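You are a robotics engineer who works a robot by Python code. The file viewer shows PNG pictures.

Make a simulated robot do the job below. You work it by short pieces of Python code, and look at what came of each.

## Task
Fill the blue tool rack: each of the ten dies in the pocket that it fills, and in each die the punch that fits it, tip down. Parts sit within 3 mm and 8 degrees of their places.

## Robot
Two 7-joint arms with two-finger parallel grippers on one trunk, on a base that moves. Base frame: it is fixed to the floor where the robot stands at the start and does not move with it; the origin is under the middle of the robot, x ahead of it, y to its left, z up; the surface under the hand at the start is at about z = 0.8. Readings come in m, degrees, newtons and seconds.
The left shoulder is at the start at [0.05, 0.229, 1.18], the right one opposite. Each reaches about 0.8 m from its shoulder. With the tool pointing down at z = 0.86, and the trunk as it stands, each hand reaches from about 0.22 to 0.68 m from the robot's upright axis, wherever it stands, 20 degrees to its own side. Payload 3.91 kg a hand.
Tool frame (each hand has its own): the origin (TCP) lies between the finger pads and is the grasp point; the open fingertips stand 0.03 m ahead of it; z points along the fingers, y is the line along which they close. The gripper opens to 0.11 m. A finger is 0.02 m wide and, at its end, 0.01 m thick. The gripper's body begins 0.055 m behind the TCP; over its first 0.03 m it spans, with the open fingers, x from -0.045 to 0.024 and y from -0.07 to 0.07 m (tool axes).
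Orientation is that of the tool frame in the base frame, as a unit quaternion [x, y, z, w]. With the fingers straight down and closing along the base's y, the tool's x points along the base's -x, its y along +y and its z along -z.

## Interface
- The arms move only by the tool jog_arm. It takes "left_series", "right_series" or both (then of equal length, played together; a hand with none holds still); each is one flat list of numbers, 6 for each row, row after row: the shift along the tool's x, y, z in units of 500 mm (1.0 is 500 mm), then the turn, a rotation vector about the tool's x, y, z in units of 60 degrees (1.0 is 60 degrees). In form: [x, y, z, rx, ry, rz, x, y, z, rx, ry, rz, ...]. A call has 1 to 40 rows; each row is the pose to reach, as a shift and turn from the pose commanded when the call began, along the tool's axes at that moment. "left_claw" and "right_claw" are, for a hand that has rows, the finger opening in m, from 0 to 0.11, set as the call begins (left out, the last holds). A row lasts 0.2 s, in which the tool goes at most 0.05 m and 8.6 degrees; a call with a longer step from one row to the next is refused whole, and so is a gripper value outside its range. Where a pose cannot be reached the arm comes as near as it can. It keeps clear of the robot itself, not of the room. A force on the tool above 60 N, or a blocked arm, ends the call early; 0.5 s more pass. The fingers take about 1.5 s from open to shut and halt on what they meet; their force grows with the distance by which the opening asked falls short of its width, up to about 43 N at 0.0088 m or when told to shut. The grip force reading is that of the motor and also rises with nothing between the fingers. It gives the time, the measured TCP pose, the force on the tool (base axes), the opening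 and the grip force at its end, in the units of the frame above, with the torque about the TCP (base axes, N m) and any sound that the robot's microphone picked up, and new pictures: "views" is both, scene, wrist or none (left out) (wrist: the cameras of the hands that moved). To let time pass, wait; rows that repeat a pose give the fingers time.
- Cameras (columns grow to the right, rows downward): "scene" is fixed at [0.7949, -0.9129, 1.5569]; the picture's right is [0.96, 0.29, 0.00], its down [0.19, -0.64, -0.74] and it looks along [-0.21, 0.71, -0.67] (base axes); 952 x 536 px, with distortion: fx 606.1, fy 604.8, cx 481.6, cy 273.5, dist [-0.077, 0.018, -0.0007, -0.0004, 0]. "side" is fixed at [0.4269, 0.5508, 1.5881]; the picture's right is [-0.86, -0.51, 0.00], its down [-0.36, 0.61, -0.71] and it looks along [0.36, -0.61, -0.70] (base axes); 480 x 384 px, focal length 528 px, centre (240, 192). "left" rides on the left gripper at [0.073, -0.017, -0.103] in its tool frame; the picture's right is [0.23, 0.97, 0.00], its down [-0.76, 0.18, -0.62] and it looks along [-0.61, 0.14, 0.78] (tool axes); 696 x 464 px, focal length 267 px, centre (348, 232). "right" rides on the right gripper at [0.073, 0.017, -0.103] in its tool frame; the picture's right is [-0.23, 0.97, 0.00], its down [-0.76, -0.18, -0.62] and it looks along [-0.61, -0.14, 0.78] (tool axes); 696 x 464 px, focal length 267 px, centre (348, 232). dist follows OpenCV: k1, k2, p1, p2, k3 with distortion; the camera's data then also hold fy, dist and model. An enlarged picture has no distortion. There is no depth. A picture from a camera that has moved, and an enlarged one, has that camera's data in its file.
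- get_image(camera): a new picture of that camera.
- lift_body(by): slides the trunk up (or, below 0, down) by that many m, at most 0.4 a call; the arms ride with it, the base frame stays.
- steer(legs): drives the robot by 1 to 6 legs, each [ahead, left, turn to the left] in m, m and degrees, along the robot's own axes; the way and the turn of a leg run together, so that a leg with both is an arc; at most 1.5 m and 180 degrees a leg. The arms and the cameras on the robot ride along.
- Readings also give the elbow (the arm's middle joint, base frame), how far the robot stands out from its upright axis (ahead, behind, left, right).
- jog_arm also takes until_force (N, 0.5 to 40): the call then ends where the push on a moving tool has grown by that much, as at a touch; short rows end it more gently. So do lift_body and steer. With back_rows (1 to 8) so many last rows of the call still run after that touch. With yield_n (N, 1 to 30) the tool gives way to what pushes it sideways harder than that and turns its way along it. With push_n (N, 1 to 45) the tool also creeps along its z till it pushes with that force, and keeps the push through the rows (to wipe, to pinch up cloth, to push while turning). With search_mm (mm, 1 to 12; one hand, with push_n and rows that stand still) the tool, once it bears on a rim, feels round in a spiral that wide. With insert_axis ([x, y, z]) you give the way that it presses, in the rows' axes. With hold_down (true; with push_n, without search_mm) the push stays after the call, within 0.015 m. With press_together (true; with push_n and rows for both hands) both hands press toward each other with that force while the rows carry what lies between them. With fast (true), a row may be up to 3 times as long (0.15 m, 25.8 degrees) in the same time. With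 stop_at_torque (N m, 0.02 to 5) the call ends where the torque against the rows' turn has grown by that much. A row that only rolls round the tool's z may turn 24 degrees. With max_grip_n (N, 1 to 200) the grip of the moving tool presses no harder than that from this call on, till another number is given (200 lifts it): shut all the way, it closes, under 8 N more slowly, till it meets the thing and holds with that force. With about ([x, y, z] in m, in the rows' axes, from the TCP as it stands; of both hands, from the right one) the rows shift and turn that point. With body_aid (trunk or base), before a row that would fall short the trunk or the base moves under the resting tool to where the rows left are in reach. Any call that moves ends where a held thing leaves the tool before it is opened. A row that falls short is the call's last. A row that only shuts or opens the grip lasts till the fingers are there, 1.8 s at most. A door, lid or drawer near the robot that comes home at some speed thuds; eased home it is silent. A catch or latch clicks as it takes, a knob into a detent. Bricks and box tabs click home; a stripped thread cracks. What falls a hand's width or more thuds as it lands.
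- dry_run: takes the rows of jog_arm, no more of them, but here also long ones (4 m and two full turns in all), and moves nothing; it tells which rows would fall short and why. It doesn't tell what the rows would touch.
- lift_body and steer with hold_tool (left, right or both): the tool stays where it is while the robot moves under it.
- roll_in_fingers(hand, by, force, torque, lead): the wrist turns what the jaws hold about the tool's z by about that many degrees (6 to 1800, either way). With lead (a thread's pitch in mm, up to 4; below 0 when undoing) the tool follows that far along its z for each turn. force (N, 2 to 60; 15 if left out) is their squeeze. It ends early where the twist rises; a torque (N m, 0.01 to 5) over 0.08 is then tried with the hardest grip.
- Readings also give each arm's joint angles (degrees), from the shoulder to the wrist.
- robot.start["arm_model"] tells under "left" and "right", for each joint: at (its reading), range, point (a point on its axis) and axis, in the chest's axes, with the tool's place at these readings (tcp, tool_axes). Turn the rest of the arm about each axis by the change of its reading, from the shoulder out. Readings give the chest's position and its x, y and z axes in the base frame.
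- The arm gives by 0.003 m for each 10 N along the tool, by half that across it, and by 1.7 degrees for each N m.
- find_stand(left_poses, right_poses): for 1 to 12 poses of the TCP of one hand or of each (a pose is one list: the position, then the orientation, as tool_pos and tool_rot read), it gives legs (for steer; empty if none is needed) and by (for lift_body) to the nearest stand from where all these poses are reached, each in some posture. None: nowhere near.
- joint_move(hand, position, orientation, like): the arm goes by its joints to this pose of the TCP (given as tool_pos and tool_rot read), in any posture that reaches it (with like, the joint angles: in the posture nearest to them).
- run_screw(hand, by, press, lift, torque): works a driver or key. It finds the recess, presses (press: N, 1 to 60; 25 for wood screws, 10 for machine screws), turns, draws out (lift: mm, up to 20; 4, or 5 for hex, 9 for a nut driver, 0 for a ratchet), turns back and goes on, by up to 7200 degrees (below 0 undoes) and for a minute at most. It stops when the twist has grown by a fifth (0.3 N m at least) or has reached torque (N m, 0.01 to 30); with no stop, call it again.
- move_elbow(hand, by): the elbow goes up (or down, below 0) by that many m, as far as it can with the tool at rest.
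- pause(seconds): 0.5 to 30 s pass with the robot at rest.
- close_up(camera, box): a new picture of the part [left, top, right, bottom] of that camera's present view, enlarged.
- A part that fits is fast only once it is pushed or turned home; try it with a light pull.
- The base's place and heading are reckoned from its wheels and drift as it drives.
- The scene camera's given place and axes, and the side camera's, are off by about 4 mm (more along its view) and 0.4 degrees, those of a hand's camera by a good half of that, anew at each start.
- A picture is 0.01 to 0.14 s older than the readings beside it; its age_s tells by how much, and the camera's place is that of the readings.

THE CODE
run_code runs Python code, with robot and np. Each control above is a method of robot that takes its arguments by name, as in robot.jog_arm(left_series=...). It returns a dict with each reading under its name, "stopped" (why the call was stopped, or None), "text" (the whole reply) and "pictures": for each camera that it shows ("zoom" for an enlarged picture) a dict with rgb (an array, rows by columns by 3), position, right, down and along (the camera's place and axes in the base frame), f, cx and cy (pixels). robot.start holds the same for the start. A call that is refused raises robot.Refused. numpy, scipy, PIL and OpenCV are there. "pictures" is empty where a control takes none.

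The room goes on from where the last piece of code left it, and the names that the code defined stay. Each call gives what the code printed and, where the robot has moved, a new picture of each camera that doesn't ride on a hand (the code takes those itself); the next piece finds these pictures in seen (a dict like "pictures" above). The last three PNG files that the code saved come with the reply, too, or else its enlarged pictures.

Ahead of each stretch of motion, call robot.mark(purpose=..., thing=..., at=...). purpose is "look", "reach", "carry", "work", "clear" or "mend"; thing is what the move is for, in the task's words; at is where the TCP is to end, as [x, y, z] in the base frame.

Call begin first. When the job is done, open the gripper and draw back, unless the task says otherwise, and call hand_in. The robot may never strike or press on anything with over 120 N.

Request:
begin()

```text
The code runs in /workdir/runs/start0.
t: 0.0
left_tool_pos: [0.3958, 0.1319, 1.0644]
left_tool_rot: [0.0, 1.0, -0.001, -0.001]
left_force: [0.3, -1.0, 0.0]
left_torque: [0.0, 0.01, 0.04]
left_width: 0.1099
left_gripper_force: 0.1
left_joint angles: [82.3, 37.2, -66.7, 114.0, 92.1, -109.4, 75.9]
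left_elbow: [0.3107, 0.4029, 1.1521]
right_tool_pos: [0.3892, -0.5466, 1.0772]
right_tool_rot: [0.001, 1.0, 0.001, 0.0]
right_force: [0.5, 0.4, -0.2]
right_torque: [0.03, 0.0, 0.0]
right_width: 0.1097
right_gripper_force: 0.1
right_joint angles: [-15.2, 103.8, 16.9, 86.2, 103.2, -92.0, 0.4]
right_elbow: [0.088, -0.527, 1.2522]
trunk travel left (down, up): [-0.4, 0.103]
robot x, y, heading: [0.0019, 0.0015, 0.1]
stands out: [0.44, 0.295, 0.469, 0.617]
chest position: [-0.0007, 0.0012, 1.1797]
chest axes: [[1.0, 0.0, 0.0], [0.0, 1.0, 0.0], [0.0, 0.0, 1.0]]
at 0 s; pictures: scene, side
```

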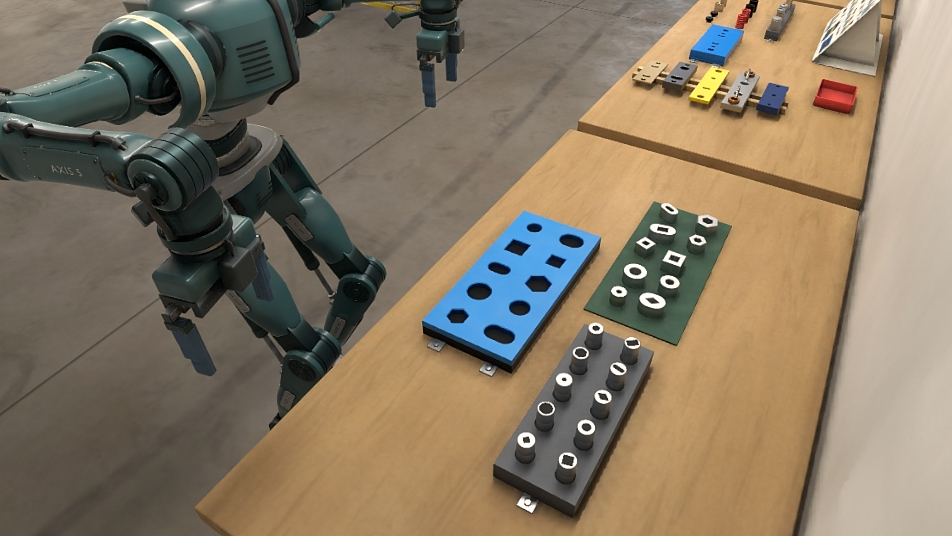

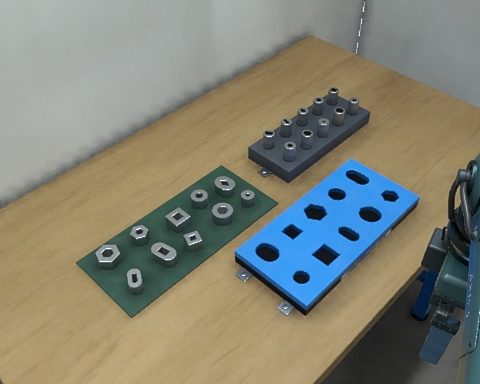

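```python
import pickle, os
from PIL import Image
print(robot.start.keys())
for k,v in robot.start['pictures'].items():
    print(k,{a:b for a,b in v.items() if a!='rgb'})
print(robot.start['arm_model'])
def save(p,name): Image.fromarray(p['rgb']).save(name)
Z={}
for n,box in dict(rack=[410,195,610,385],dies=[575,190,745,355],punch=[480,310,670,525]).items():
    r=robot.close_up(camera='scene',box=box)
    p=r['pictures']['zoom']; Z[n]=p
    print({a:b for a,b in p.items() if a!='rgb'},p['rgb'].shape)
    save(p,n+'.png')
```

```text
dict_keys(['stopped', 'text', 't', 'left_tool_pos', 'left_tool_rot', 'left_force', 'left_torque', 'left_width', 'left_gripper_force', 'left_joint angles', 'left_elbow', 'right_tool_pos', 'right_tool_rot', 'right_force', 'right_torque', 'right_width', 'right_gripper_force', 'right_joint angles', 'right_elbow', 'trunk travel left (down, up)', 'robot x, y, heading', 'stands out', 'chest position', 'chest axes', 'pictures', 'arm_model'])
scene {'position': array([ 0.7949, -0.9129,  1.5569]), 'right': array([0.9574, 0.2888, 0.    ]), 'down': array([ 0.1936, -0.6418, -0.7421]), 'along': array([-0.2143,  0.7104, -0.6703]), 'f': 606.1, 'cx': 481.6, 'cy': 273.5, 'fy': 604.8, 'dist': array([-0.077 ,  0.018 , -0.0007, -0.0004,  0.    ]), 'model': 'radial', 'age_s': 0.067}
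right {'position': array([ 0.3172, -0.5297,  1.1804]), 'right': array([2.283e-01, 9.736e-01, 2.000e-04]), 'down': array([ 0.7616, -0.1788,  0.6229]), 'along': array([ 0.6064, -0.142 , -0.7823]), 'f': 266.8, 'cx': 348.0, 'cy': 232.0, 'age_s': 0.034}
left {'position': array([0.3223, 0.1164, 1.1683]), 'right': array([-0.2265,  0.974 , -0.0015]), 'down': array([0.7621, 0.1781, 0.6225]), 'along': array([ 0.6066,  0.1398, -0.7826]), 'f': 266.8, 'cx': 348.0, 'cy': 232.0, 'age_s': 0.034}
side {'position': array([0.4269, 0.5508, 1.5881]), 'right': array([-0.8607, -0.5091,  0.    ]), 'down': array([-0.3584,  0.6059, -0.7103]), 'along': array([ 0.3616, -0.6113, -0.7039]), 'f': 527.5, 'cx': 240.0, 'cy': 192.0, 'age_s': 0.115}
{'left': {'at': [82.32, 37.17, -66.65, 114.02, 92.07, -109.45, 75.92], 'range': [[-66.0, 170.0], [-23.0, 147.0], [-147.0, 147.0], [2.0, 144.0], [-164.0, 164.0], [-115.0, 115.0], [-172.0, 172.0]], 'point': [[0.05, 0.1646, 0.0], [0.05, 0.229, 0.0], [0.1234, 0.2852, -0.0099], [0.3069, 0.4017, -0.0266], [0.3482, 0.319, 0.0061], [0.3949, 0.1325, 0.0743], [0.3949, 0.1324, 0.0193]], 'axis': [[0.0, -1.0, 0.0], [0.1336, 0.0, 0.991], [-0.7897, -0.6042, 0.1065], [0.1146, -0.3158, -0.9419], [-0.2291, 0.9142, -0.3344], [-0.9701, -0.2426, 0.0016], [0.0011, 0.0018, 1.0]], 'slides': [False, False, False, False, False, False, False], 'tcp': [0.3947, 0.1322, -0.1157], 'tool_axes': [[-1.0, 0.0008, 0.0011], [0.0008, 1.0, -0.0018], [-0.0011, -0.0018, -1.0]]}, 'right': {'at': [-15.23, 103.81, 16.86, 86.24, 103.22, -92.03, 0.38], 'range': [[-66.0, 170.0], [-23.0, 147.0], [-147.0, 147.0], [2.0, 144.0], [-164.0, 164.0], [-115.0, 115.0], [-172.0, 172.0]], 'point': [[0.05, -0.1646, 0.0], [0.05, -0.229, 0.0], [0.0558, -0.3193, 0.0214], [0.0894, -0.5286, 0.0718], [0.1853, -0.5476, 0.0798],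 [0.3891, -0.5465, 0.0871], [0.3891, -0.5465, 0.0321]], 'axis': [[0.0, -1.0, 0.0], [-0.9649, 0.0, 0.2627], [0.0627, -0.9711, 0.2304], [-0.0358, 0.2285, 0.9729], [0.9994, 0.0054, 0.0355], [0.0054, -1.0, 0.0], [0.0001, 0.0, -1.0]], 'slides': [False, False, False, False, False, False, False], 'tcp': [0.3892, -0.5465, -0.1029], 'tool_axes': [[-1.0, 0.0012, -0.0001], [0.0012, 1.0, 0.0], [0.0001, 0.0, -1.0]]}}
{'position': array([ 0.7949, -0.9129,  1.5569]), 'right': array([0.9574, 0.2888, 0.    ]), 'down': array([ 0.1936, -0.6418, -0.7421]), 'along': array([-0.2143,  0.7104, -0.6703]), 'f': 1698.7, 'cx': 395.6, 'cy': 221.3, 'age_s': 0.067} (537, 952, 3)
{'position': array([ 0.7949, -0.9129,  1.5569]), 'right': array([0.9574, 0.2888, 0.    ]), 'down': array([ 0.1936, -0.6418, -0.7421]), 'along': array([-0.2143,  0.7104, -0.6703]), 'f': 1935.0, 'cx': -101.1, 'cy': 271.1, 'age_s': 0.067} (537, 952, 3)
{'position': array([ 0.7949, -0.9129,  1.5569]), 'right': array([0.9574, 0.2888, 0.    ]), 'down': array([ 0.1936, -0.6418, -0.7421]), 'along': array([-0.2143,  0.7104, -0.6703]), 'f': 1472.3, 'cx': 244.0, 'cy': -89.1, 'age_s': 0.067} (537, 952, 3)
at 0 s; pictures: rack.png, dies.png, punch.png
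```

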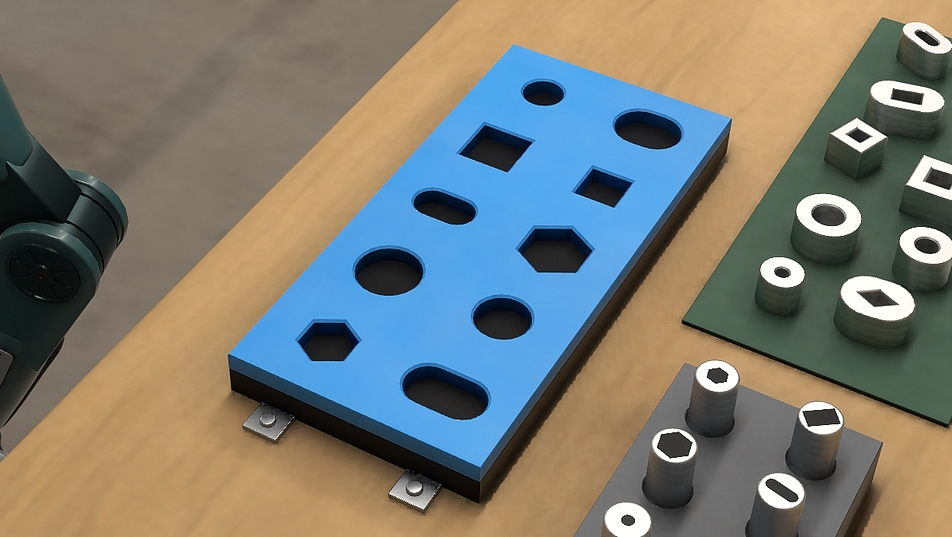

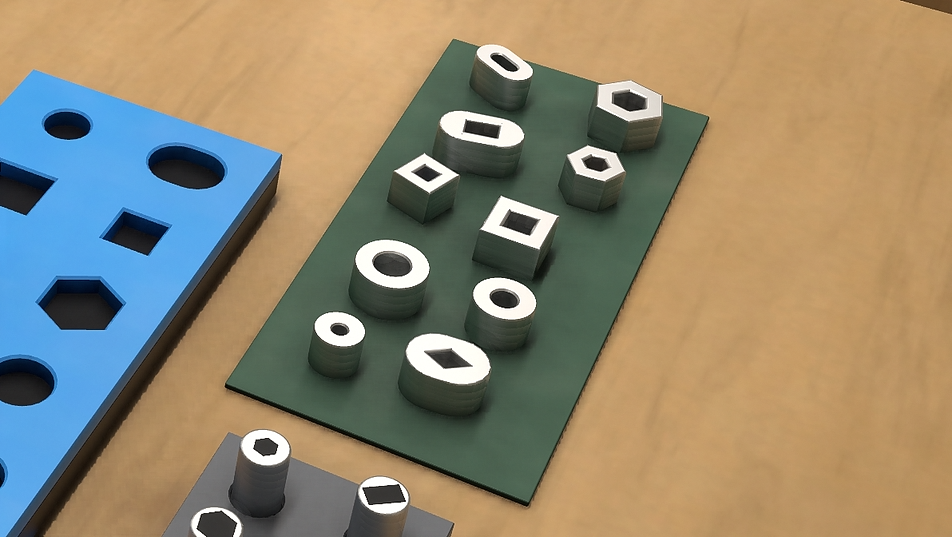

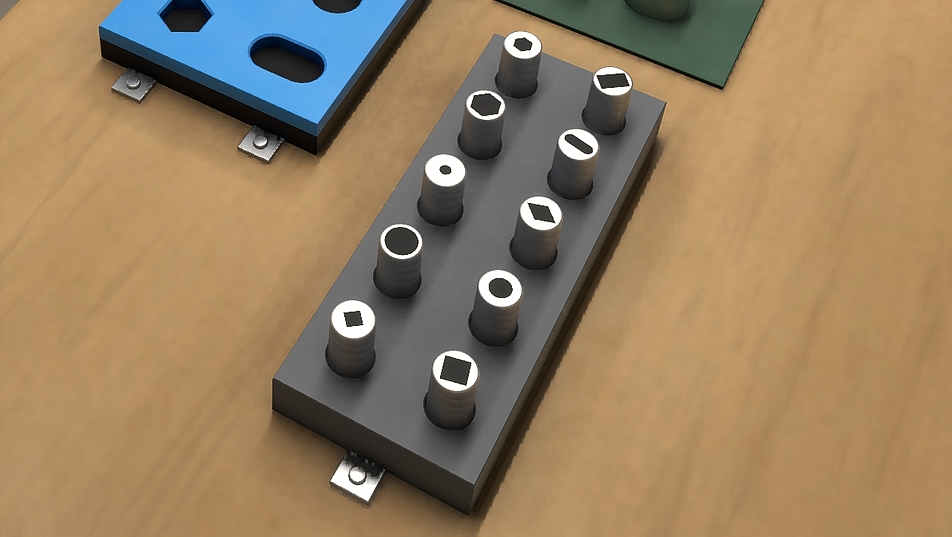

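```python
for n in ['left','right']:
    r=robot.get_image(camera=n); p=r['pictures'][n]; Z[n+'0']=p; save(p,n+'0.png')
r=robot.close_up(camera='side',box=[60,70,440,330]); p=r['pictures']['zoom']; Z['side_all']=p; save(p,'side_all.png'); print(p['rgb'].shape,p['f'])
```

```text
(384, 480, 3) 666.3
at 0 s; pictures: left0.png, right0.png, side_all.png
```

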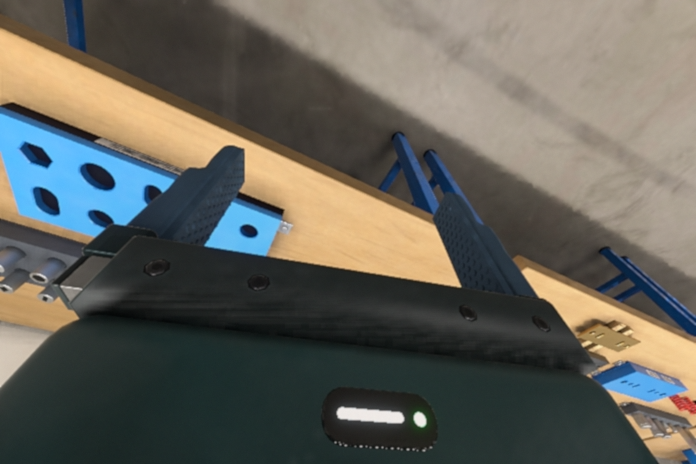

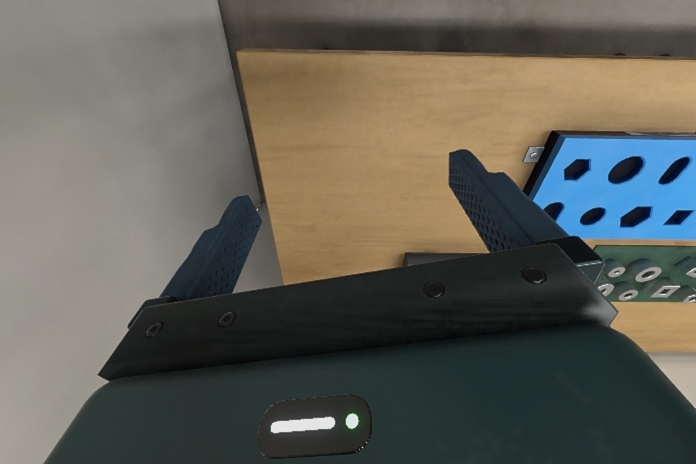

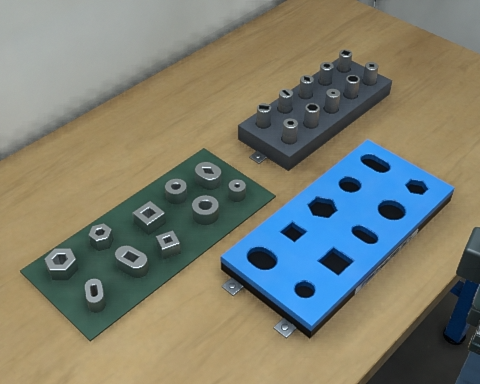

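```python
import cv2
def zoom(cam,box,name=None):
    p=robot.close_up(camera=cam,box=[int(b) for b in box])['pictures']['zoom']
    if name: Z[name]=p
    return p
def ray(p,uv):
    uv=np.atleast_2d(np.array(uv,float))
    x=(uv[:,0]-p['cx'])/p['f']; y=(uv[:,1]-p['cy'])/p.get('fy',p['f'])
    d=x[:,None]*p['right']+y[:,None]*p['down']+p['along']
    return d
def bp(p,uv,z):
    d=ray(p,uv); t=(z-p['position'][2])/d[:,2]
    return p['position']+t[:,None]*d
def proj(p,X):
    X=np.atleast_2d(X)-p['position']
    zc=X@p['along']
    return np.c_[p['cx']+p['f']*(X@p['right'])/zc, p['cy']+p.get('fy',p['f'])*(X@p['down'])/zc]
def tri(obs):
    A=np.zeros((3,3));b=np.zeros(3)
    for p,uv in obs:
        d=ray(p,uv)[0]; d/=np.linalg.norm(d); M=np.eye(3)-np.outer(d,d); A+=M;b+=M@p['position']
    X=np.linalg.solve(A,b)
    return X,[np.round(proj(p,X)[0]-uv,1) for p,uv in obs]
def big(p,k=2): return cv2.resize(p['rgb'],None,fx=k,fy=k,interpolation=cv2.INTER_CUBIC)
for n,box in dict(s_rack=[225,150,430,325],s_dies=[70,160,285,325],s_punch=[240,75,380,190]).items():
    p=zoom('side',box,n); print(p['f'],p['cx'],p['cy'])
    Image.fromarray(big(p)).save(n+'.png')
```

```text
1157.5 48.0 92.2
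1177.7 379.5 79.3
1761.4 6.3 390.7
at 0 s; pictures: s_rack.png, s_dies.png, s_punch.png
```

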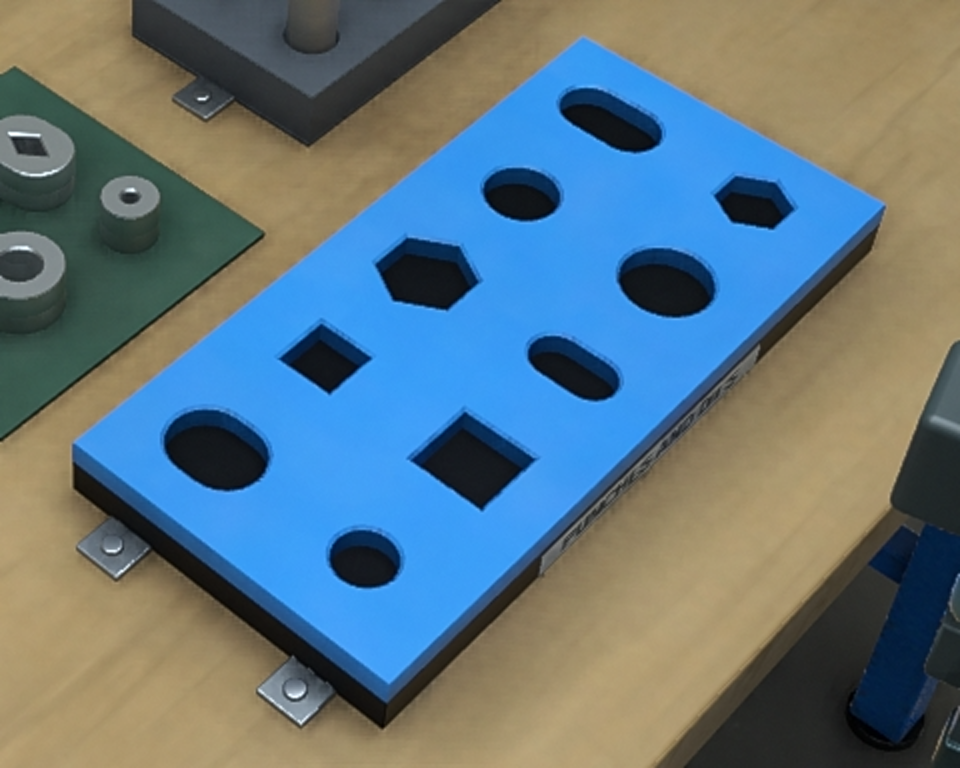

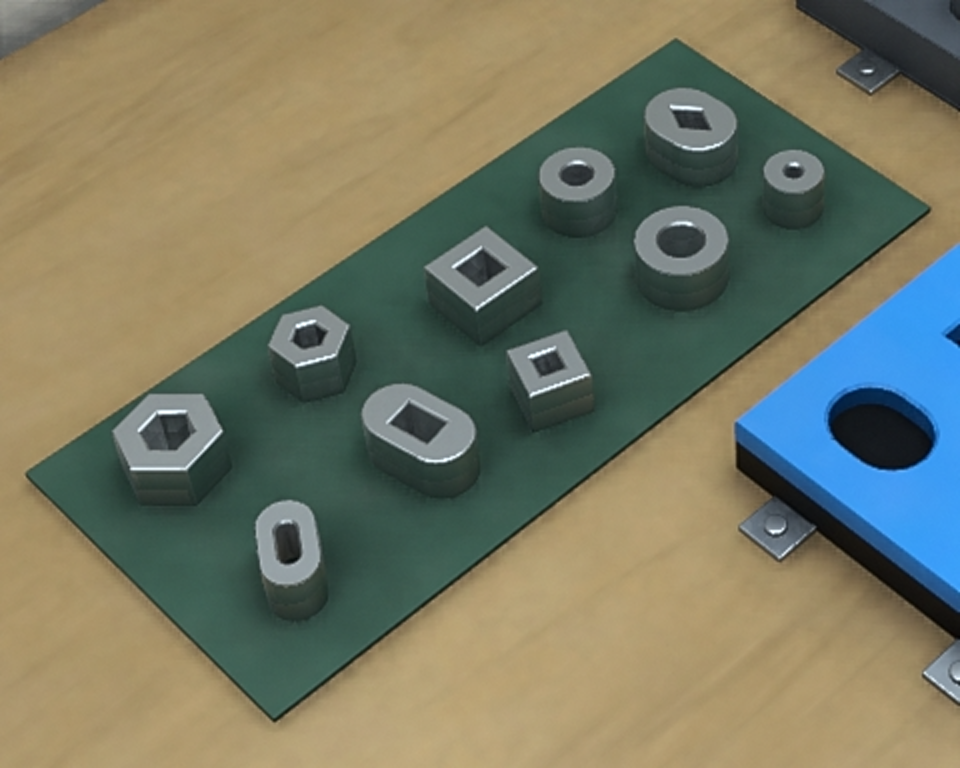

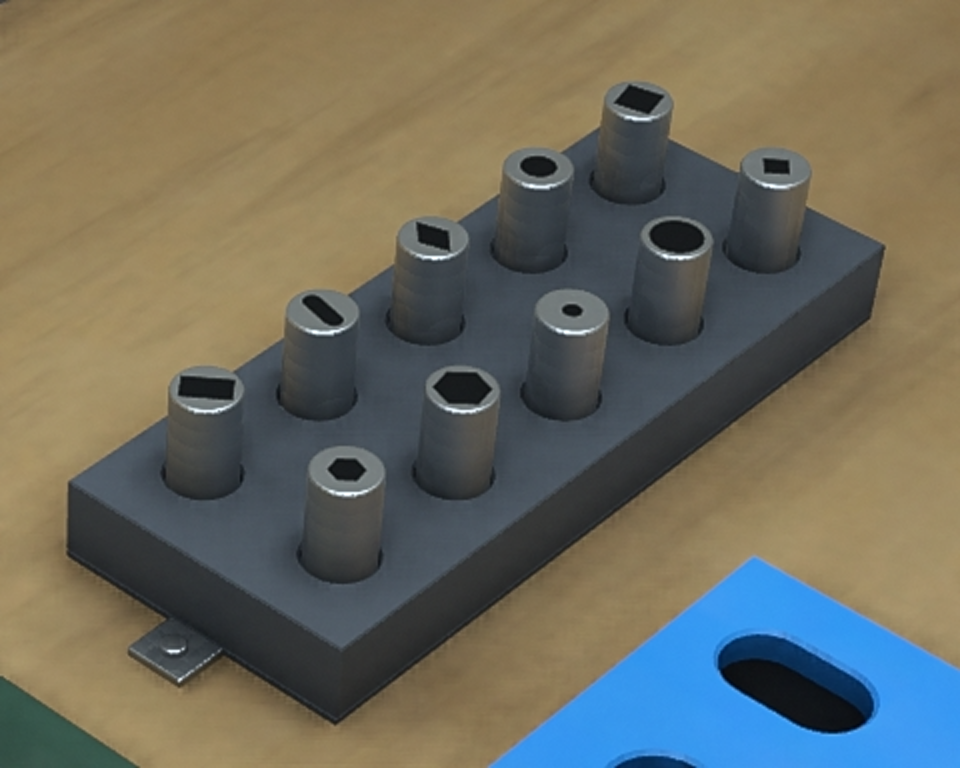

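```python
def h(u,v): return np.array([(u+.5)/2-.5,(v+.5)/2-.5])
np.set_printoptions(precision=4,suppress=True,linewidth=160)
pairs={
'rackA':[('rack',(515,44)),('s_rack',h(387,686))],
'rackB':[('rack',(732,120)),('s_rack',h(73,446))],
'rackC':[('rack',(480,468)),('s_rack',h(584,37))],
'rackD':[('rack',(228,355)),('s_rack',h(886,208))],
'matA':[('dies',(454,39)),('s_dies',h(274,718))],
'matB':[('dies',(709,117)),('s_dies',h(26,474))],
'matC':[('dies',(528,502)),('s_dies',h(676,39))],
'matD':[('dies',(225,385)),('s_dies',h(930,208))],
'stA':[('punch',(495,34)),('s_punch',h(341,649))],
'stB':[('punch',(666,103)),('s_punch',h(69,482))],
'stD':[('punch',(273,379)),('s_punch',h(885,246))],
'p_hexS':[('punch',(523,44)),('s_punch',h(346,469))],
'p_rect':[('punch',(612,80)),('s_punch',h(206,387))],
'p_sqS':[('punch',(353,318)),('s_punch',h(776,166))],
'p_sqL':[('punch',(455,370)),('s_punch',h(639,99))],
'p_rS':[('punch',(445,170)),('s_punch',h(572,310))],
'd_rS':[('dies',(339.5,329.5)),('s_dies',h(793,170))],
'd_rL':[('dies',(392,263)),('s_dies',h(681,239))],
'd_hexL':[('dies',(629,100)),('s_dies',h(167,430))],
'd_obS':[('dies',(504,61)),('s_dies',h(287,541))],
}
for k,o in pairs.items():
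    X,e=tri([(Z[a],np.array(b,float)) for a,b in o]); print(k,X,e)
```

```text
rackA [0.5861 0.0685 0.8268] [array([-4.2,  0. ]), array([-3.9, -1. ])]
rackB [0.7504 0.0277 0.8252] [array([-3.4,  0.5]), array([-2.6, -1. ])]
rackC [ 0.6632 -0.3222  0.8285] [array([-3.6, -0. ]), array([-2. , -0.4])]
rackD [ 0.4984 -0.2812  0.8276] [array([-4.5, -0.7]), array([-3. , -0.2])]
matA [0.8411 0.2223 0.7973] [array([-3.7,  1. ]), array([-2.9, -1.4])]
matB [1.0056 0.1825 0.7968] [array([-3.2,  1.2]), array([-2.2, -1.3])]
matC [ 0.9135 -0.1869  0.7991] [array([-2.7,  0.6]), array([-1.3, -0.6])]
matD [ 0.7492 -0.1474  0.7985] [array([-2.9,  0.3]), array([-1.7, -0.6])]
stA [ 0.7589 -0.2125  0.8297] [array([-2.2,  0.2]), array([-2.2, -0.8])]
stB [ 0.8747 -0.2406  0.8293] [array([-2. ,  0.4]), array([-1.8, -0.8])]
stD [ 0.6863 -0.503   0.8309] [array([-2.5, -0. ]), array([-1.9, -0.4])]
p_hexS [ 0.7794 -0.2518  0.867 ] [array([-1.9,  0.2]), array([-1.8, -0.7])]
p_rect [ 0.8373 -0.266   0.867 ] [array([-1.2,  0.2]), array([-1.1, -0.5])]
p_sqS [ 0.7233 -0.477   0.868 ] [array([-1.7,  0.1]), array([-1.3, -0.3])]
p_sqL [ 0.7815 -0.4915  0.8677] [array([-1.3,  0.1]), array([-0.9, -0.3])]
p_rS [ 0.7513 -0.3648  0.8672] [array([-1.7,  0.1]), array([-1.5, -0.5])]
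d_rS [ 0.8037 -0.1138  0.8248] [array([-2.5,  0.4]), array([-1.4, -0.6])]
d_rL [ 0.8251 -0.0507  0.8249] [array([-2.8,  0.6]), array([-1.7, -0.7])]
d_hexL [0.951  0.1483 0.8236] [array([-2.2,  0.8]), array([-1.5, -0.8])]
d_obS [0.873  0.1675 0.824 ] [array([-2.6,  0.8]), array([-1.9, -1. ])]
at 0 s; pictures: none, as the robot has not moved
```

```python
def mosaic(cam,box,k=6,tile=None):
    # ideal pinhole picture at k times, from enlarged tiles
    base=robot.get_image(camera=cam)['pictures'][cam]
    H,W=base['rgb'].shape[:2]
    tw,th=int(W/k),int(H/k)
    tiles=[]
    xs=np.arange(box[0],box[2],int(tw*0.85)); ys=np.arange(box[1],box[3],int(th*0.85))
    for y in ys:
        for x in xs:
            x0=int(np.clip(x,0,W-tw)); y0=int(np.clip(y,0,H-th))
            tiles.append(zoom(cam,[x0,y0,x0+tw,y0+th]))
    f=base['f']*k
    lo=np.min([[(-t['cx'])/t['f'],(-t['cy'])/t['f']] for t in tiles],0)
    hi=np.max([[(t['rgb'].shape[1]-t['cx'])/t['f'],(t['rgb'].shape[0]-t['cy'])/t['f']] for t in tiles],0)
    cx,cy=-lo*f; Wm,Hm=((hi-lo)*f).astype(int)
    acc=np.zeros((Hm,Wm,3),np.float32); wt=np.zeros((Hm,Wm),np.float32)
    for t in tiles:
        s=f/t['f']; M=np.array([[s,0,cx-s*t['cx']],[0,s,cy-s*t['cy']]])
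        hh,ww=t['rgb'].shape[:2]
        w=np.minimum.outer(np.minimum(np.arange(hh),np.arange(hh)[::-1]),np.minimum(np.arange(ww),np.arange(ww)[::-1])).astype(np.float32)
        w=np.clip(w-2,0,30)
        w=cv2.warpAffine(w,M,(Wm,Hm)); im=cv2.warpAffine(t['rgb'].astype(np.float32),M,(Wm,Hm),flags=cv2.INTER_CUBIC)
        acc+=im*w[...,None]; wt+=w
    rgb=np.clip(acc/np.maximum(wt,1e-6)[...,None],0,255).astype(np.uint8)
    t=tiles[0]
    return dict(rgb=rgb,position=t['position'],right=t['right'],down=t['down'],along=t['along'],f=f,cx=cx,cy=cy)
import time
t0=time.time()
MS=mosaic('scene',[410,190,740,525]); print(MS['rgb'].shape,time.time()-t0)
MD=mosaic('side',[70,80,425,325]); print(MD['rgb'].shape,time.time()-t0)
save(MS,'MS.png'); save(MD,'MD.png')
pickle.dump((MS,MD),open('mos.pkl','wb'))
```

```text
(2166, 2670, 3) 28.059622764587402
(1679, 2459, 3) 49.19300127029419
at 0 s; pictures: none, as the robot has not moved
```

```python
TH=np.radians(-14.0)
def Rz(a): c,s=np.cos(a),np.sin(a); return np.array([[c,-s,0],[s,c,0],[0,0,1]])
def rectify(p,c,z,wu,wv,res=0.00025,th=TH):
    # picture: up = +u (ahead), left = +v
    nu,nv=int(wu/res),int(wv/res)
    uu=-(np.arange(nu)-(nu-1)/2)*res; vv=-(np.arange(nv)-(nv-1)/2)*res
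    U,V=np.meshgrid(uu,vv,indexing='ij')
    X=np.stack([U,V,0*U],-1).reshape(-1,3)@Rz(th).T+np.array([c[0],c[1],z])
    uv=proj(p,X).reshape(nu,nv,2).astype(np.float32)
    return cv2.remap(p['rgb'],uv[...,0],uv[...,1],cv2.INTER_LINEAR)
a=rectify(MS,(0.6245,-0.127),0.827,0.19,0.38,0.0003); b=rectify(MD,(0.6245,-0.127),0.827,0.19,0.38,0.0003)
Image.fromarray(np.vstack([a,b])).save('r1.png')
a=rectify(MS,(0.877,0.018),0.8245,0.16,0.38,0.0003); b=rectify(MD,(0.877,0.018),0.8245,0.16,0.38,0.0003)
Image.fromarray(np.vstack([a,b])).save('r2.png')
a=rectify(MS,(0.78,-0.372),0.8675,0.11,0.30,0.00025); b=rectify(MD,(0.78,-0.372),0.8675,0.11,0.30,0.00025)
Image.fromarray(np.vstack([a,b])).save('r3.png')
```

```text
at 0 s; pictures: r1.png, r2.png, r3.png
```

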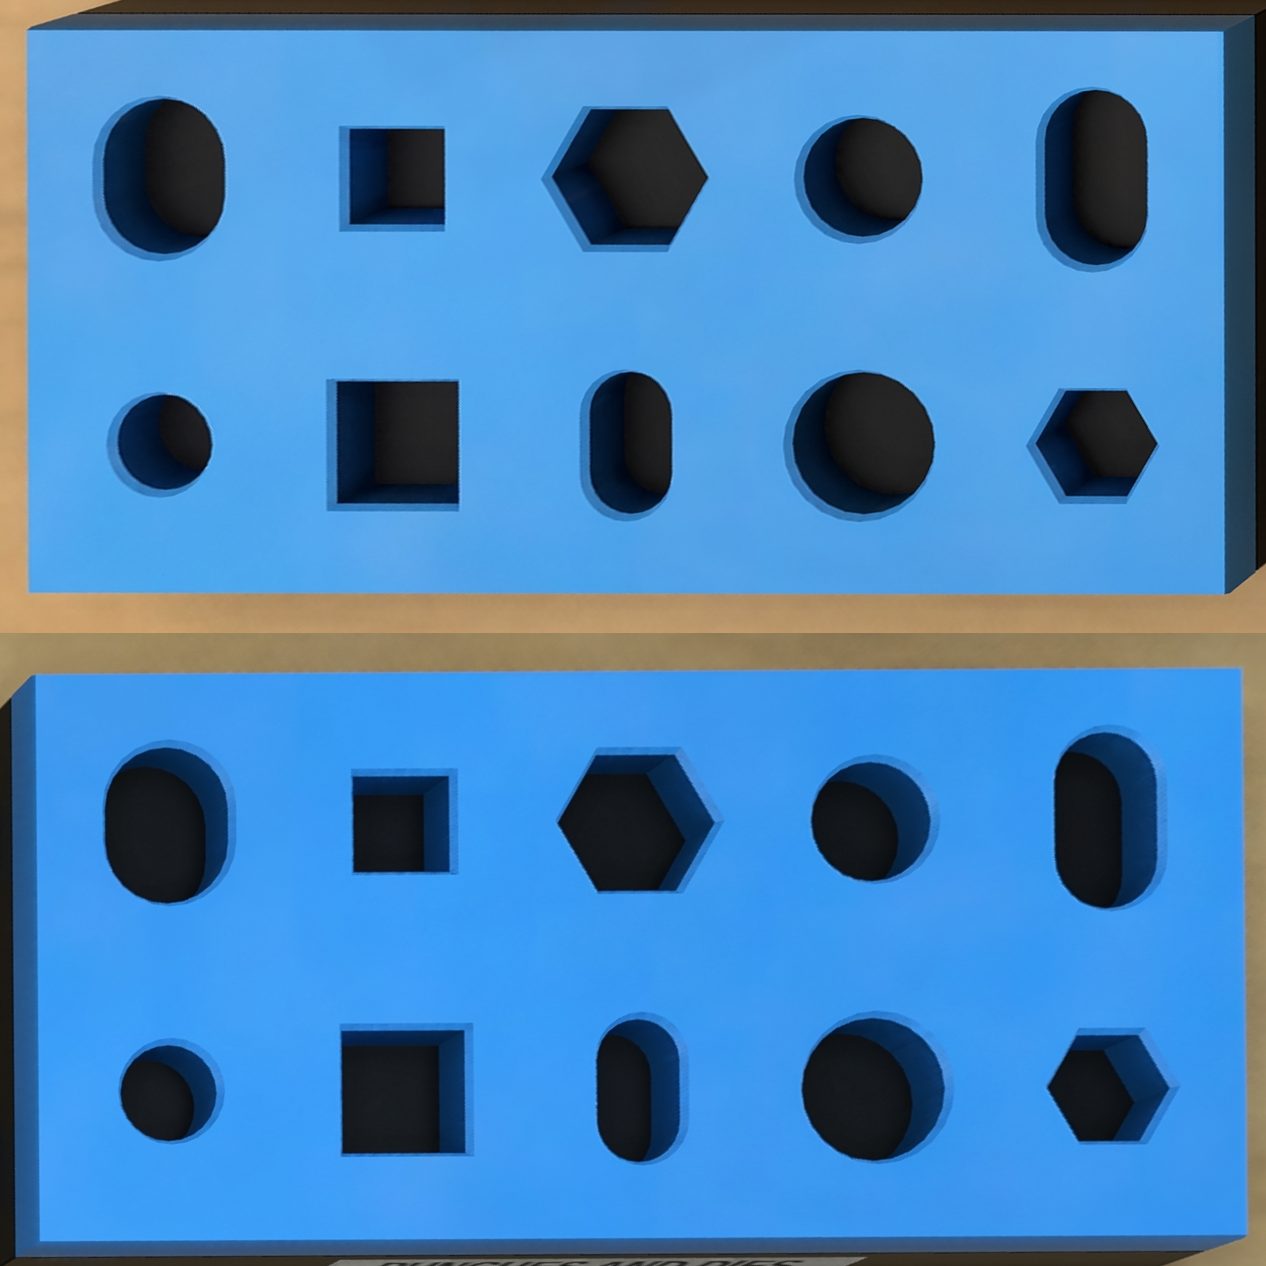

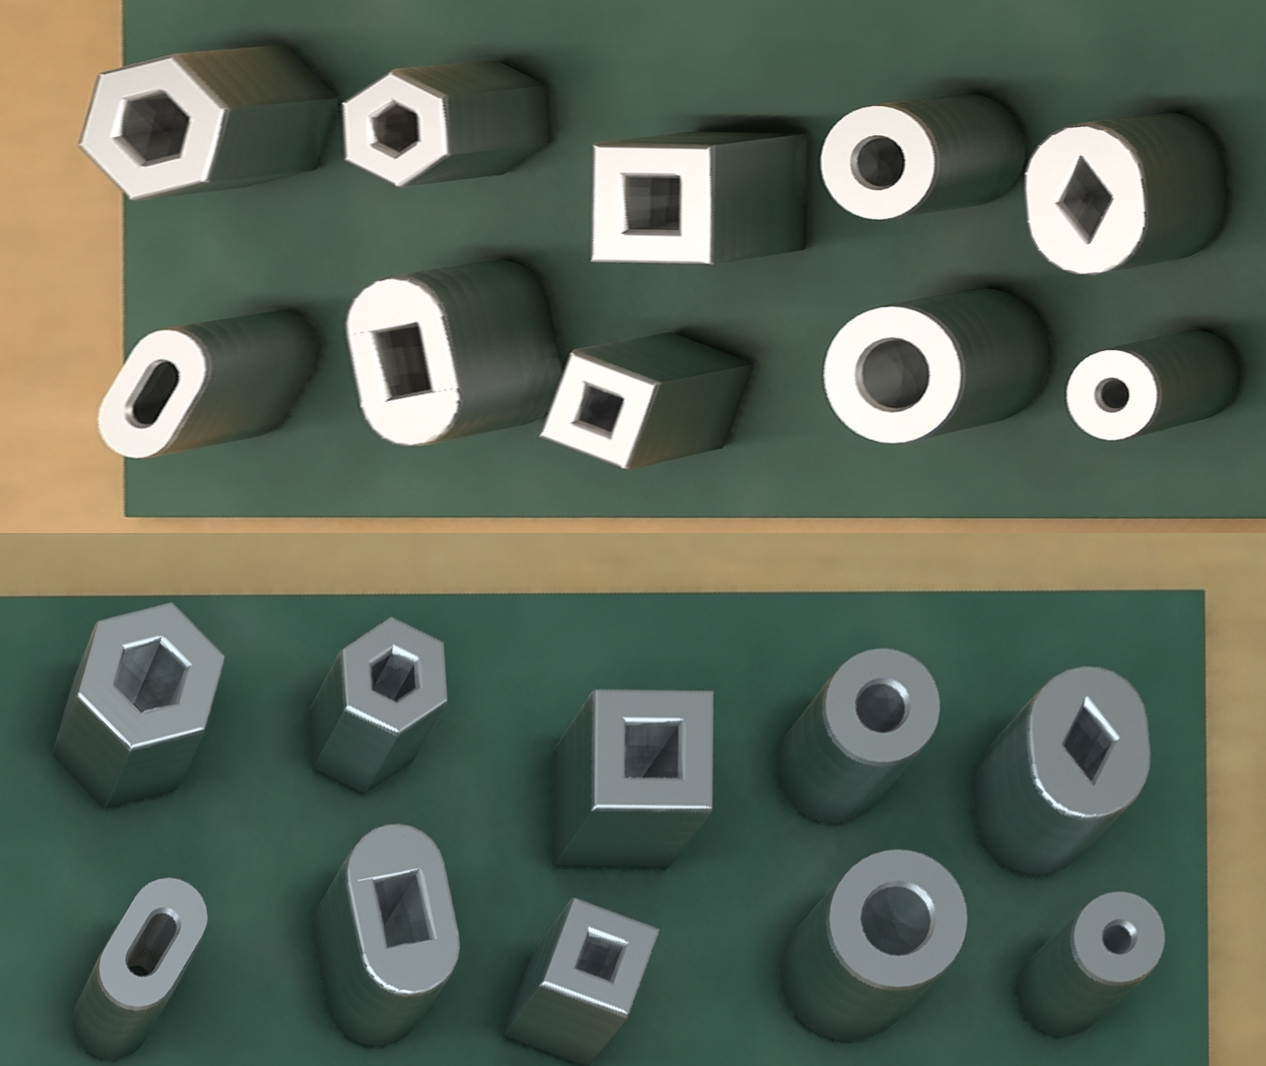

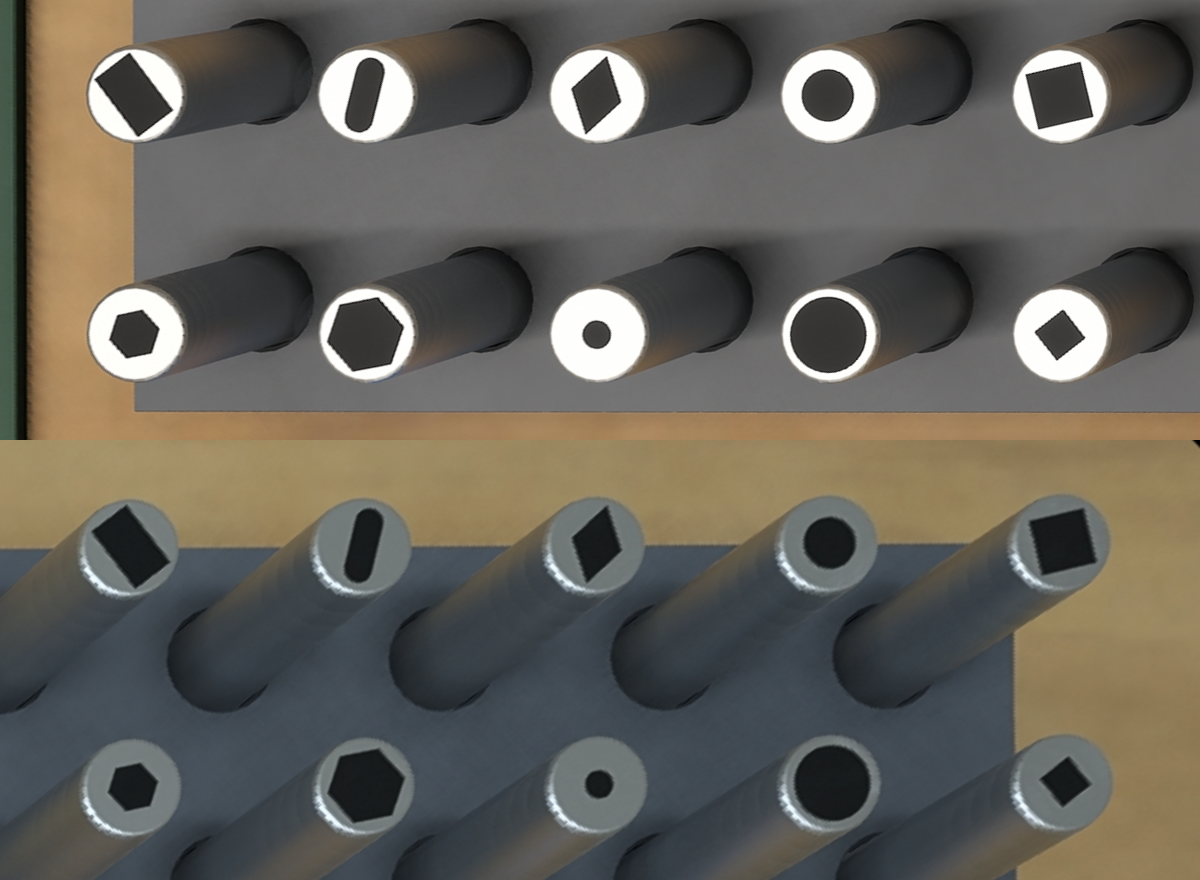

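```python
from scipy.optimize import least_squares
from scipy.spatial.transform import Rotation as Rot
from scipy.ndimage import map_coordinates, gaussian_filter1d
def R2(a): c,s=np.cos(a),np.sin(a); return np.array([[c,-s],[s,c]])
def poly_of(kind,s):
    if kind=='rect': a,b=s[0]/2,s[1]/2; return np.array([[a,-b],[a,b],[-a,b],[-a,-b]])
    if kind=='sq': a=s[0]/2; return np.array([[a,-a],[a,a],[-a,a],[-a,-a]])
    if kind=='hex': r=s[0]/np.sqrt(3); t=np.radians(np.arange(6)*60-30); return r*np.c_[np.cos(t),np.sin(t)]   # flats face +-x
    if kind=='dia': a,b=s[0]/2,s[1]/2; return np.array([[a,0],[0,b],[-a,0],[0,-b]])
def sdf(kind,s,P):
    if kind=='cir': return np.hypot(P[:,0],P[:,1])-s[0]/2
    if kind=='ob':
        e=(s[0]-s[1])/2; return np.hypot(np.maximum(np.abs(P[:,0])-e,0),P[:,1])-s[1]/2
    V=poly_of(kind,s); E=np.roll(V,-1,0)-V; N=np.c_[E[:,1],-E[:,0]]; N/=np.linalg.norm(N,axis=1)[:,None]
    return np.max(P@N.T-(V*N).sum(1),1)
def outline(kind,s,n=72,margin=0.12):
    if kind=='cir':
        t=np.arange(n)*2*np.pi/n; N=np.c_[np.cos(t),np.sin(t)]; return N*s[0]/2,N
    if kind=='ob':
        e=(s[0]-s[1])/2; r=s[1]/2; L=4*e+2*np.pi*r; P=[];N=[]
        for q in (np.arange(n)+.5)*L/n:
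            sg=1
            if q>=L/2: q-=L/2; sg=-1
            if q<np.pi*r: t=q/r-np.pi/2; nn=np.array([np.cos(t),np.sin(t)]); pp=nn*r+[e,0]
            else: nn=np.array([0,1.]); pp=np.array([e-(q-np.pi*r),r])
            P.append(sg*pp);N.append(sg*nn)
        return np.array(P),np.array(N)
    V=poly_of(kind,s); E=np.roll(V,-1,0)-V; Ls=np.linalg.norm(E,axis=1); P=[];N=[]
    for v,e,l in zip(V,E,Ls):
        m=max(3,int(n*l/Ls.sum()))
        for t in np.linspace(margin,1-margin,m): P.append(v+t*e); N.append([e[1]/l,-e[0]/l])
    return np.array(P),np.array(N)
def gray(p,ch=None):
    key='_g%s'%ch
    if key not in p:
        im=p['rgb'].astype(np.float32); p[key]=im.mean(2) if ch is None else im[...,ch]
    return p[key]
def edges(p,kind,s,c,yaw,z,rng,pol,ch=None,n=72,mode='max',thr=3,step=0.00005,sig=3,margin=0.12):
    # pol=+1: brighter outside. Gives pixel places of edge points
    P,N=outline(kind,s,n,margin); P=P@R2(yaw).T+c; N=N@R2(yaw).T
    t=np.arange(-rng,rng+1e-9,step)
    Q=P[:,None,:]+t[None,:,None]*N[:,None,:]
    uv=proj(p,np.c_[Q.reshape(-1,2),np.full(Q.shape[0]*Q.shape[1],z)])
    H,W=p['rgb'].shape[:2]
    ok=((uv[:,0]>2)&(uv[:,0]<W-3)&(uv[:,1]>2)&(uv[:,1]<H-3)).reshape(len(P),-1).all(1)
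    I=map_coordinates(gray(p,ch),[uv[:,1],uv[:,0]],order=1).reshape(len(P),-1)
    G=gaussian_filter1d(I,sig,axis=1,order=1,mode='nearest')*sig*2.5
    G=np.abs(G) if pol==0 else G*pol
    out=[]
    for i in range(len(P)):
        if not ok[i]: continue
        g=G[i]; pk=[j for j in range(1,len(g)-1) if g[j]>=g[j-1] and g[j]>g[j+1] and g[j]>thr]
        if not pk: continue
        j={'max':max(pk,key=lambda j:g[j]),'outer':pk[-1],'inner':pk[0],'near':min(pk,key=lambda j:abs(t[j]))}[mode]
        d=0.5*(g[j-1]-g[j+1])/(g[j-1]-2*g[j]+g[j+1]-1e-9)
        out.append(P[i]+(t[j]+d*step)*N[i])
    if not out: return np.zeros((0,2))
    out=np.array(out)
    return proj(p,np.c_[out,np.full(len(out),z)])
def fit_shape(p,kind,s,c,yaw,z,pol,rngs=(0.002,0.001,0.0006),fix_size=False,**kw):
    s=np.array(s,float); c=np.array(c,float)
    for rng in rngs:
        uv=edges(p,kind,s,c,yaw,z,rng,pol,**kw); X=bp(p,uv,z)[:,:2]
        def res(q):
            return np.r_[sdf(kind,s if fix_size else q[3:]/1000,(X-q[:2]/1000)@R2(q[2]))*1000,1e-3*(q[2]-yaw)]
        r=least_squares(res,np.r_[c*1000,yaw,s*1000],loss='cauchy',f_scale=0.1)
        c=r.x[:2]/1000; yaw=r.x[2]; s=r.x[3:]/1000
    e=r.fun[:-1]; good=np.abs(e)<0.2
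    return dict(kind=kind,s=s,c=c,yaw=yaw,z=z,uv=uv[good],rms=np.sqrt(np.mean(e[good]**2)),n=(good.sum(),len(e)))
def px2w(px,py,c,wu,wv,res):
    nu,nv=int(wu/res),int(wv/res)
    return np.array(c)+R2(TH)@np.array([-(py-(nu-1)/2)*res,-(px-(nv-1)/2)*res])
d2r=np.radians
# name: outer kind,size,yaw(deg, from u), px scene, px side, hole kind,size
DIE0={'hexL':('hex',[.039],-16,(153,126),(152,141),'hex',[.0205]),
'hexS':('hex',[.030],29,(394,127),(394,141),'hex',[.0145]),
'sqL':('sq',[.035],0,(652,204),(653,215),'sq',[.0175]),
'rM':('cir',[.0335],0,(877,162),(882,172),'cir',[.0165]),
'dia':('ob',[.044,.035],3,(1085,199),(1090,207),'dia',[.026,.016]),
'slot':('ob',[.041,.023],-29,(152,394),(153,410),'ob',[.022,.0095]),
'rect':('ob',[.050,.029],9,(402,362),(403,375),'rect',[.0215,.0145]),
'sqS':('sq',[.027],-21,(599,409),(602,422),'sq',[.0125]),
'rL':('cir',[.041],0,(892,374),(897,385),'cir',[.0225]),
'rS':('cir',[.027],0,(1112,395),(1119,404),'cir',[.0105])}
FD={}
for k,(kd,s,yw,a,b,hk,hs) in DIE0.items():
    for cn,p,px in (('S',MS,a),('D',MD,b)):
        c=px2w(*px,(0.877,0.018),0.16,0.38,0.0003)
        o=fit_shape(p,kd,s,c,TH+d2r(yw),0.8245,-1 if cn=='S' else 0,mode='max' if cn=='S' else 'inner',thr=8)
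        i=fit_shape(p,hk,hs,o['c'],o['yaw'],0.8245,1 if cn=='S' else 0,mode='max' if cn=='S' else 'outer',thr=8)
        FD[k,cn]=(o,i)
        print(k,cn,o['c']*1000,round(np.degrees(o['yaw']-TH),1),o['s']*1000,round(o['rms'],3),o['n'],'| hole',(i['c']-o['c'])*1000,round(np.degrees(i['yaw']-TH),1),i['s']*1000,i['n'])
PUN0={'rect':('rect',[.018,.011],37,(133,95),(129,107)),'slot':('ob',[.019,.006],-12,(365,95),(363,106)),'dia':('dia',[.020,.012],-17,(596,95),(597,104)),
'rM':('cir',[.013],0,(828,95),(830,103)),'sqL':('sq',[.014],12,(1059,95),(1063,101)),'hexS':('hex',[.011],8,(134,334),(133,347)),'hexL':('hex',[.017],13,(365,334),(366,346)),
'rS':('cir',[.007],0,(597,334),(599,344)),'rL':('cir',[.019],0,(828,334),(832,343)),'sqS':('sq',[.009],37,(1060,335),(1065,341))}
FP={}
for k,(kd,s,yw,a,b) in PUN0.items():
    for cn,p,px in (('S',MS,a),('D',MD,b)):
        c=px2w(*px,(0.78,-0.372),0.11,0.30,0.00025)
        o=fit_shape(p,kd,s,c,TH+d2r(yw),0.8675,1,rngs=(0.001,0.0006,0.0005)); FP[k,cn]=o
        print(k,cn,o['c']*1000,round(np.degrees(o['yaw']-TH),1),o['s']*1000,round(o['rms'],3),o['n'])
```

```text
hexL S [952.0044 147.187 ] -18.0 [38.4408] 0.071 (np.int64(14), 35) | hole [0.3435 0.1847] -17.3 [20.1089] (np.int64(29), 67)
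hexL D [948.577  148.9659] -45.8 [38.5764] 0.052 (np.int64(46), 70) | hole [-0.0095 -0.0507] -45.7 [20.9205] (np.int64(52), 70)
hexS S [934.2181  77.108 ] 35.4 [29.7545] 0.09 (np.int64(39), 68) | hole [-0.2759 -0.1086] 35.2 [14.2256] (np.int64(39), 70)
hexS D [930.9703  77.8615] 34.1 [29.4694] 0.104 (np.int64(57), 70) | hole [-0.087   0.0619] 34.1 [15.0962] (np.int64(59), 68)
sqL S [894.0322   7.8812] 0.2 [35.11] 0.102 (np.int64(49), 72) | hole [ 0.5314 -0.2865] -0.8 [16.9292] (np.int64(63), 72)
sqL D [890.4432   7.7868] -0.6 [34.5385] 0.034 (np.int64(72), 72) | hole [-0.0401  0.0274] -0.4 [18.1642] (np.int64(68), 72)
rM S [889.4832 -60.759 ] -3.4 [34.0348] 0.065 (np.int64(70), 72) | hole [0.0128 0.0502] -3.3 [16.433] (np.int64(72), 72)
rM D [886.2907 -61.5612] -1.9 [34.183] 0.068 (np.int64(72), 72) | hole [ 0.0312 -0.0593] -2.5 [16.5001] (np.int64(65), 68)
dia S [ 863.5181 -118.459 ] 6.3 [43.9837 34.7704] 0.103 (np.int64(60), 72) | hole [-0.4423  0.1075] 3.6 [27.6988 16.8752] (np.int64(55), 72)
dia D [ 860.9489 -119.5132] 7.3 [44.6241 34.6941] 0.107 (np.int64(60), 72) | hole [0.0085 0.0729] 4.4 [27.2367 17.0476] (np.int64(58), 72)
slot S [874.8591 167.363 ] -30.8 [40.8302 23.1024] 0.066 (np.int64(71), 72) | hole [-0.0138  0.0806] -30.7 [22.312  10.5014] (np.int64(69), 71)
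slot D [870.2761 168.0398] -30.9 [41.0533 23.1859] 0.054 (np.int64(72), 72) | hole [ 0.0235 -0.0298] -30.7 [22.4759 10.6164] (np.int64(72), 72)
rect S [865.8583  92.0511] 12.7 [50.1375 29.0651] 0.098 (np.int64(49), 72) | hole [ 0.1897 -0.3012] 11.6 [21.5734 13.4777] (np.int64(56), 70)
rect D [862.1336  92.3379] 12.0 [50.5501 28.5396] 0.075 (np.int64(56), 72) | hole [-0.0963  0.3491] 11.6 [21.7748 15.9862] (np.int64(60), 70)
sqS S [837.9987  38.2356] -20.1 [26.9863] 0.067 (np.int64(55), 72) | hole [-0.8626  0.5692] -20.1 [12.4822] (np.int64(55), 71)
sqS D [834.3585  38.1578] -20.4 [27.2665] 0.059 (np.int64(54), 67) | hole [-0.089   0.1307] -20.3 [12.5666] (np.int64(54), 72)
rL S [826.659  -49.6021] -2.1 [40.9883] 0.072 (np.int64(70), 72) | hole [-0.0064  0.0138] -4.7 [22.3765] (np.int64(72), 72)
rL D [823.1867 -50.6096] 0.1 [41.1845] 0.069 (np.int64(72), 72) | hole [ 0.0133 -0.0547] 3.2 [22.5313] (np.int64(67), 67)
rS S [ 804.8457 -112.0367] 0.0 [27.042] 0.046 (np.int64(71), 72) | hole [-0.0114 -0.007 ] 0.2 [10.4134] (np.int64(72), 72)
rS D [ 801.677  -113.6259] -3.8 [27.1244] 0.064 (np.int64(71), 72) | hole [ 0.0295 -0.0762] -4.0 [10.4956] (np.int64(69), 69)
rect S [ 838.5904 -266.5112] 37.1 [18.0962 11.0622] 0.036 (np.int64(70), 70)
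rect D [ 835.8307 -265.0701] 38.1 [18.1463 11.1641] 0.097 (np.int64(69), 70)
slot S [ 824.5633 -322.5102] -13.9 [19.0077  7.1293] 0.03 (np.int64(72), 72)
slot D [ 822.0729 -321.6494] -13.7 [19.036   7.0064] 0.046 (np.int64(72), 72)
dia S [ 810.4814 -378.685 ] -15.0 [20.3456 12.9721] 0.027 (np.int64(72), 72)
dia D [ 808.3049 -378.2665] -14.7 [20.3021 12.9483] 0.067 (np.int64(72), 72)
rM S [ 796.4532 -434.8375] 0.0 [13.0535] 0.019 (np.int64(72), 72)
rM D [ 794.5412 -434.8693] -0.2 [13.0214] 0.07 (np.int64(72), 72)
sqL S [ 782.3849 -491.027 ] 13.2 [14.1378] 0.016 (np.int64(72), 72)
sqL D [ 780.7042 -491.4905] 13.3 [14.0526] 0.071 (np.int64(71), 72)
hexS S [ 780.476  -252.1878] 12.0 [11.1289] 0.034 (np.int64(71), 71)
hexS D [ 777.4405 -251.0744] 13.2 [11.0494] 0.041 (np.int64(71), 71)
hexL S [ 766.4317 -308.22  ] 11.0 [17.0421] 0.042 (np.int64(70), 70)
hexL D [ 763.6399 -307.7085] 11.4 [17.0482] 0.071 (np.int64(68), 70)
rS S [ 752.3827 -364.3221] 0.1 [7.0859] 0.028 (np.int64(72), 72)
rS D [ 749.9031 -364.3285] -0.0 [7.0738] 0.077 (np.int64(72), 72)
rL S [ 738.3269 -420.4865] 1.0 [19.0458] 0.029 (np.int64(72), 72)
rL D [ 736.1049 -420.9624] -0.9 [19.0316] 0.076 (np.int64(71), 72)
sqS S [ 724.2838 -476.6619] 38.1 [9.1179] 0.034 (np.int64(72), 72)
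sqS D [ 722.3091 -477.5833] 38.7 [9.1126] 0.086 (np.int64(64), 72)
at 0 s; pictures: none, as the robot has not moved
```

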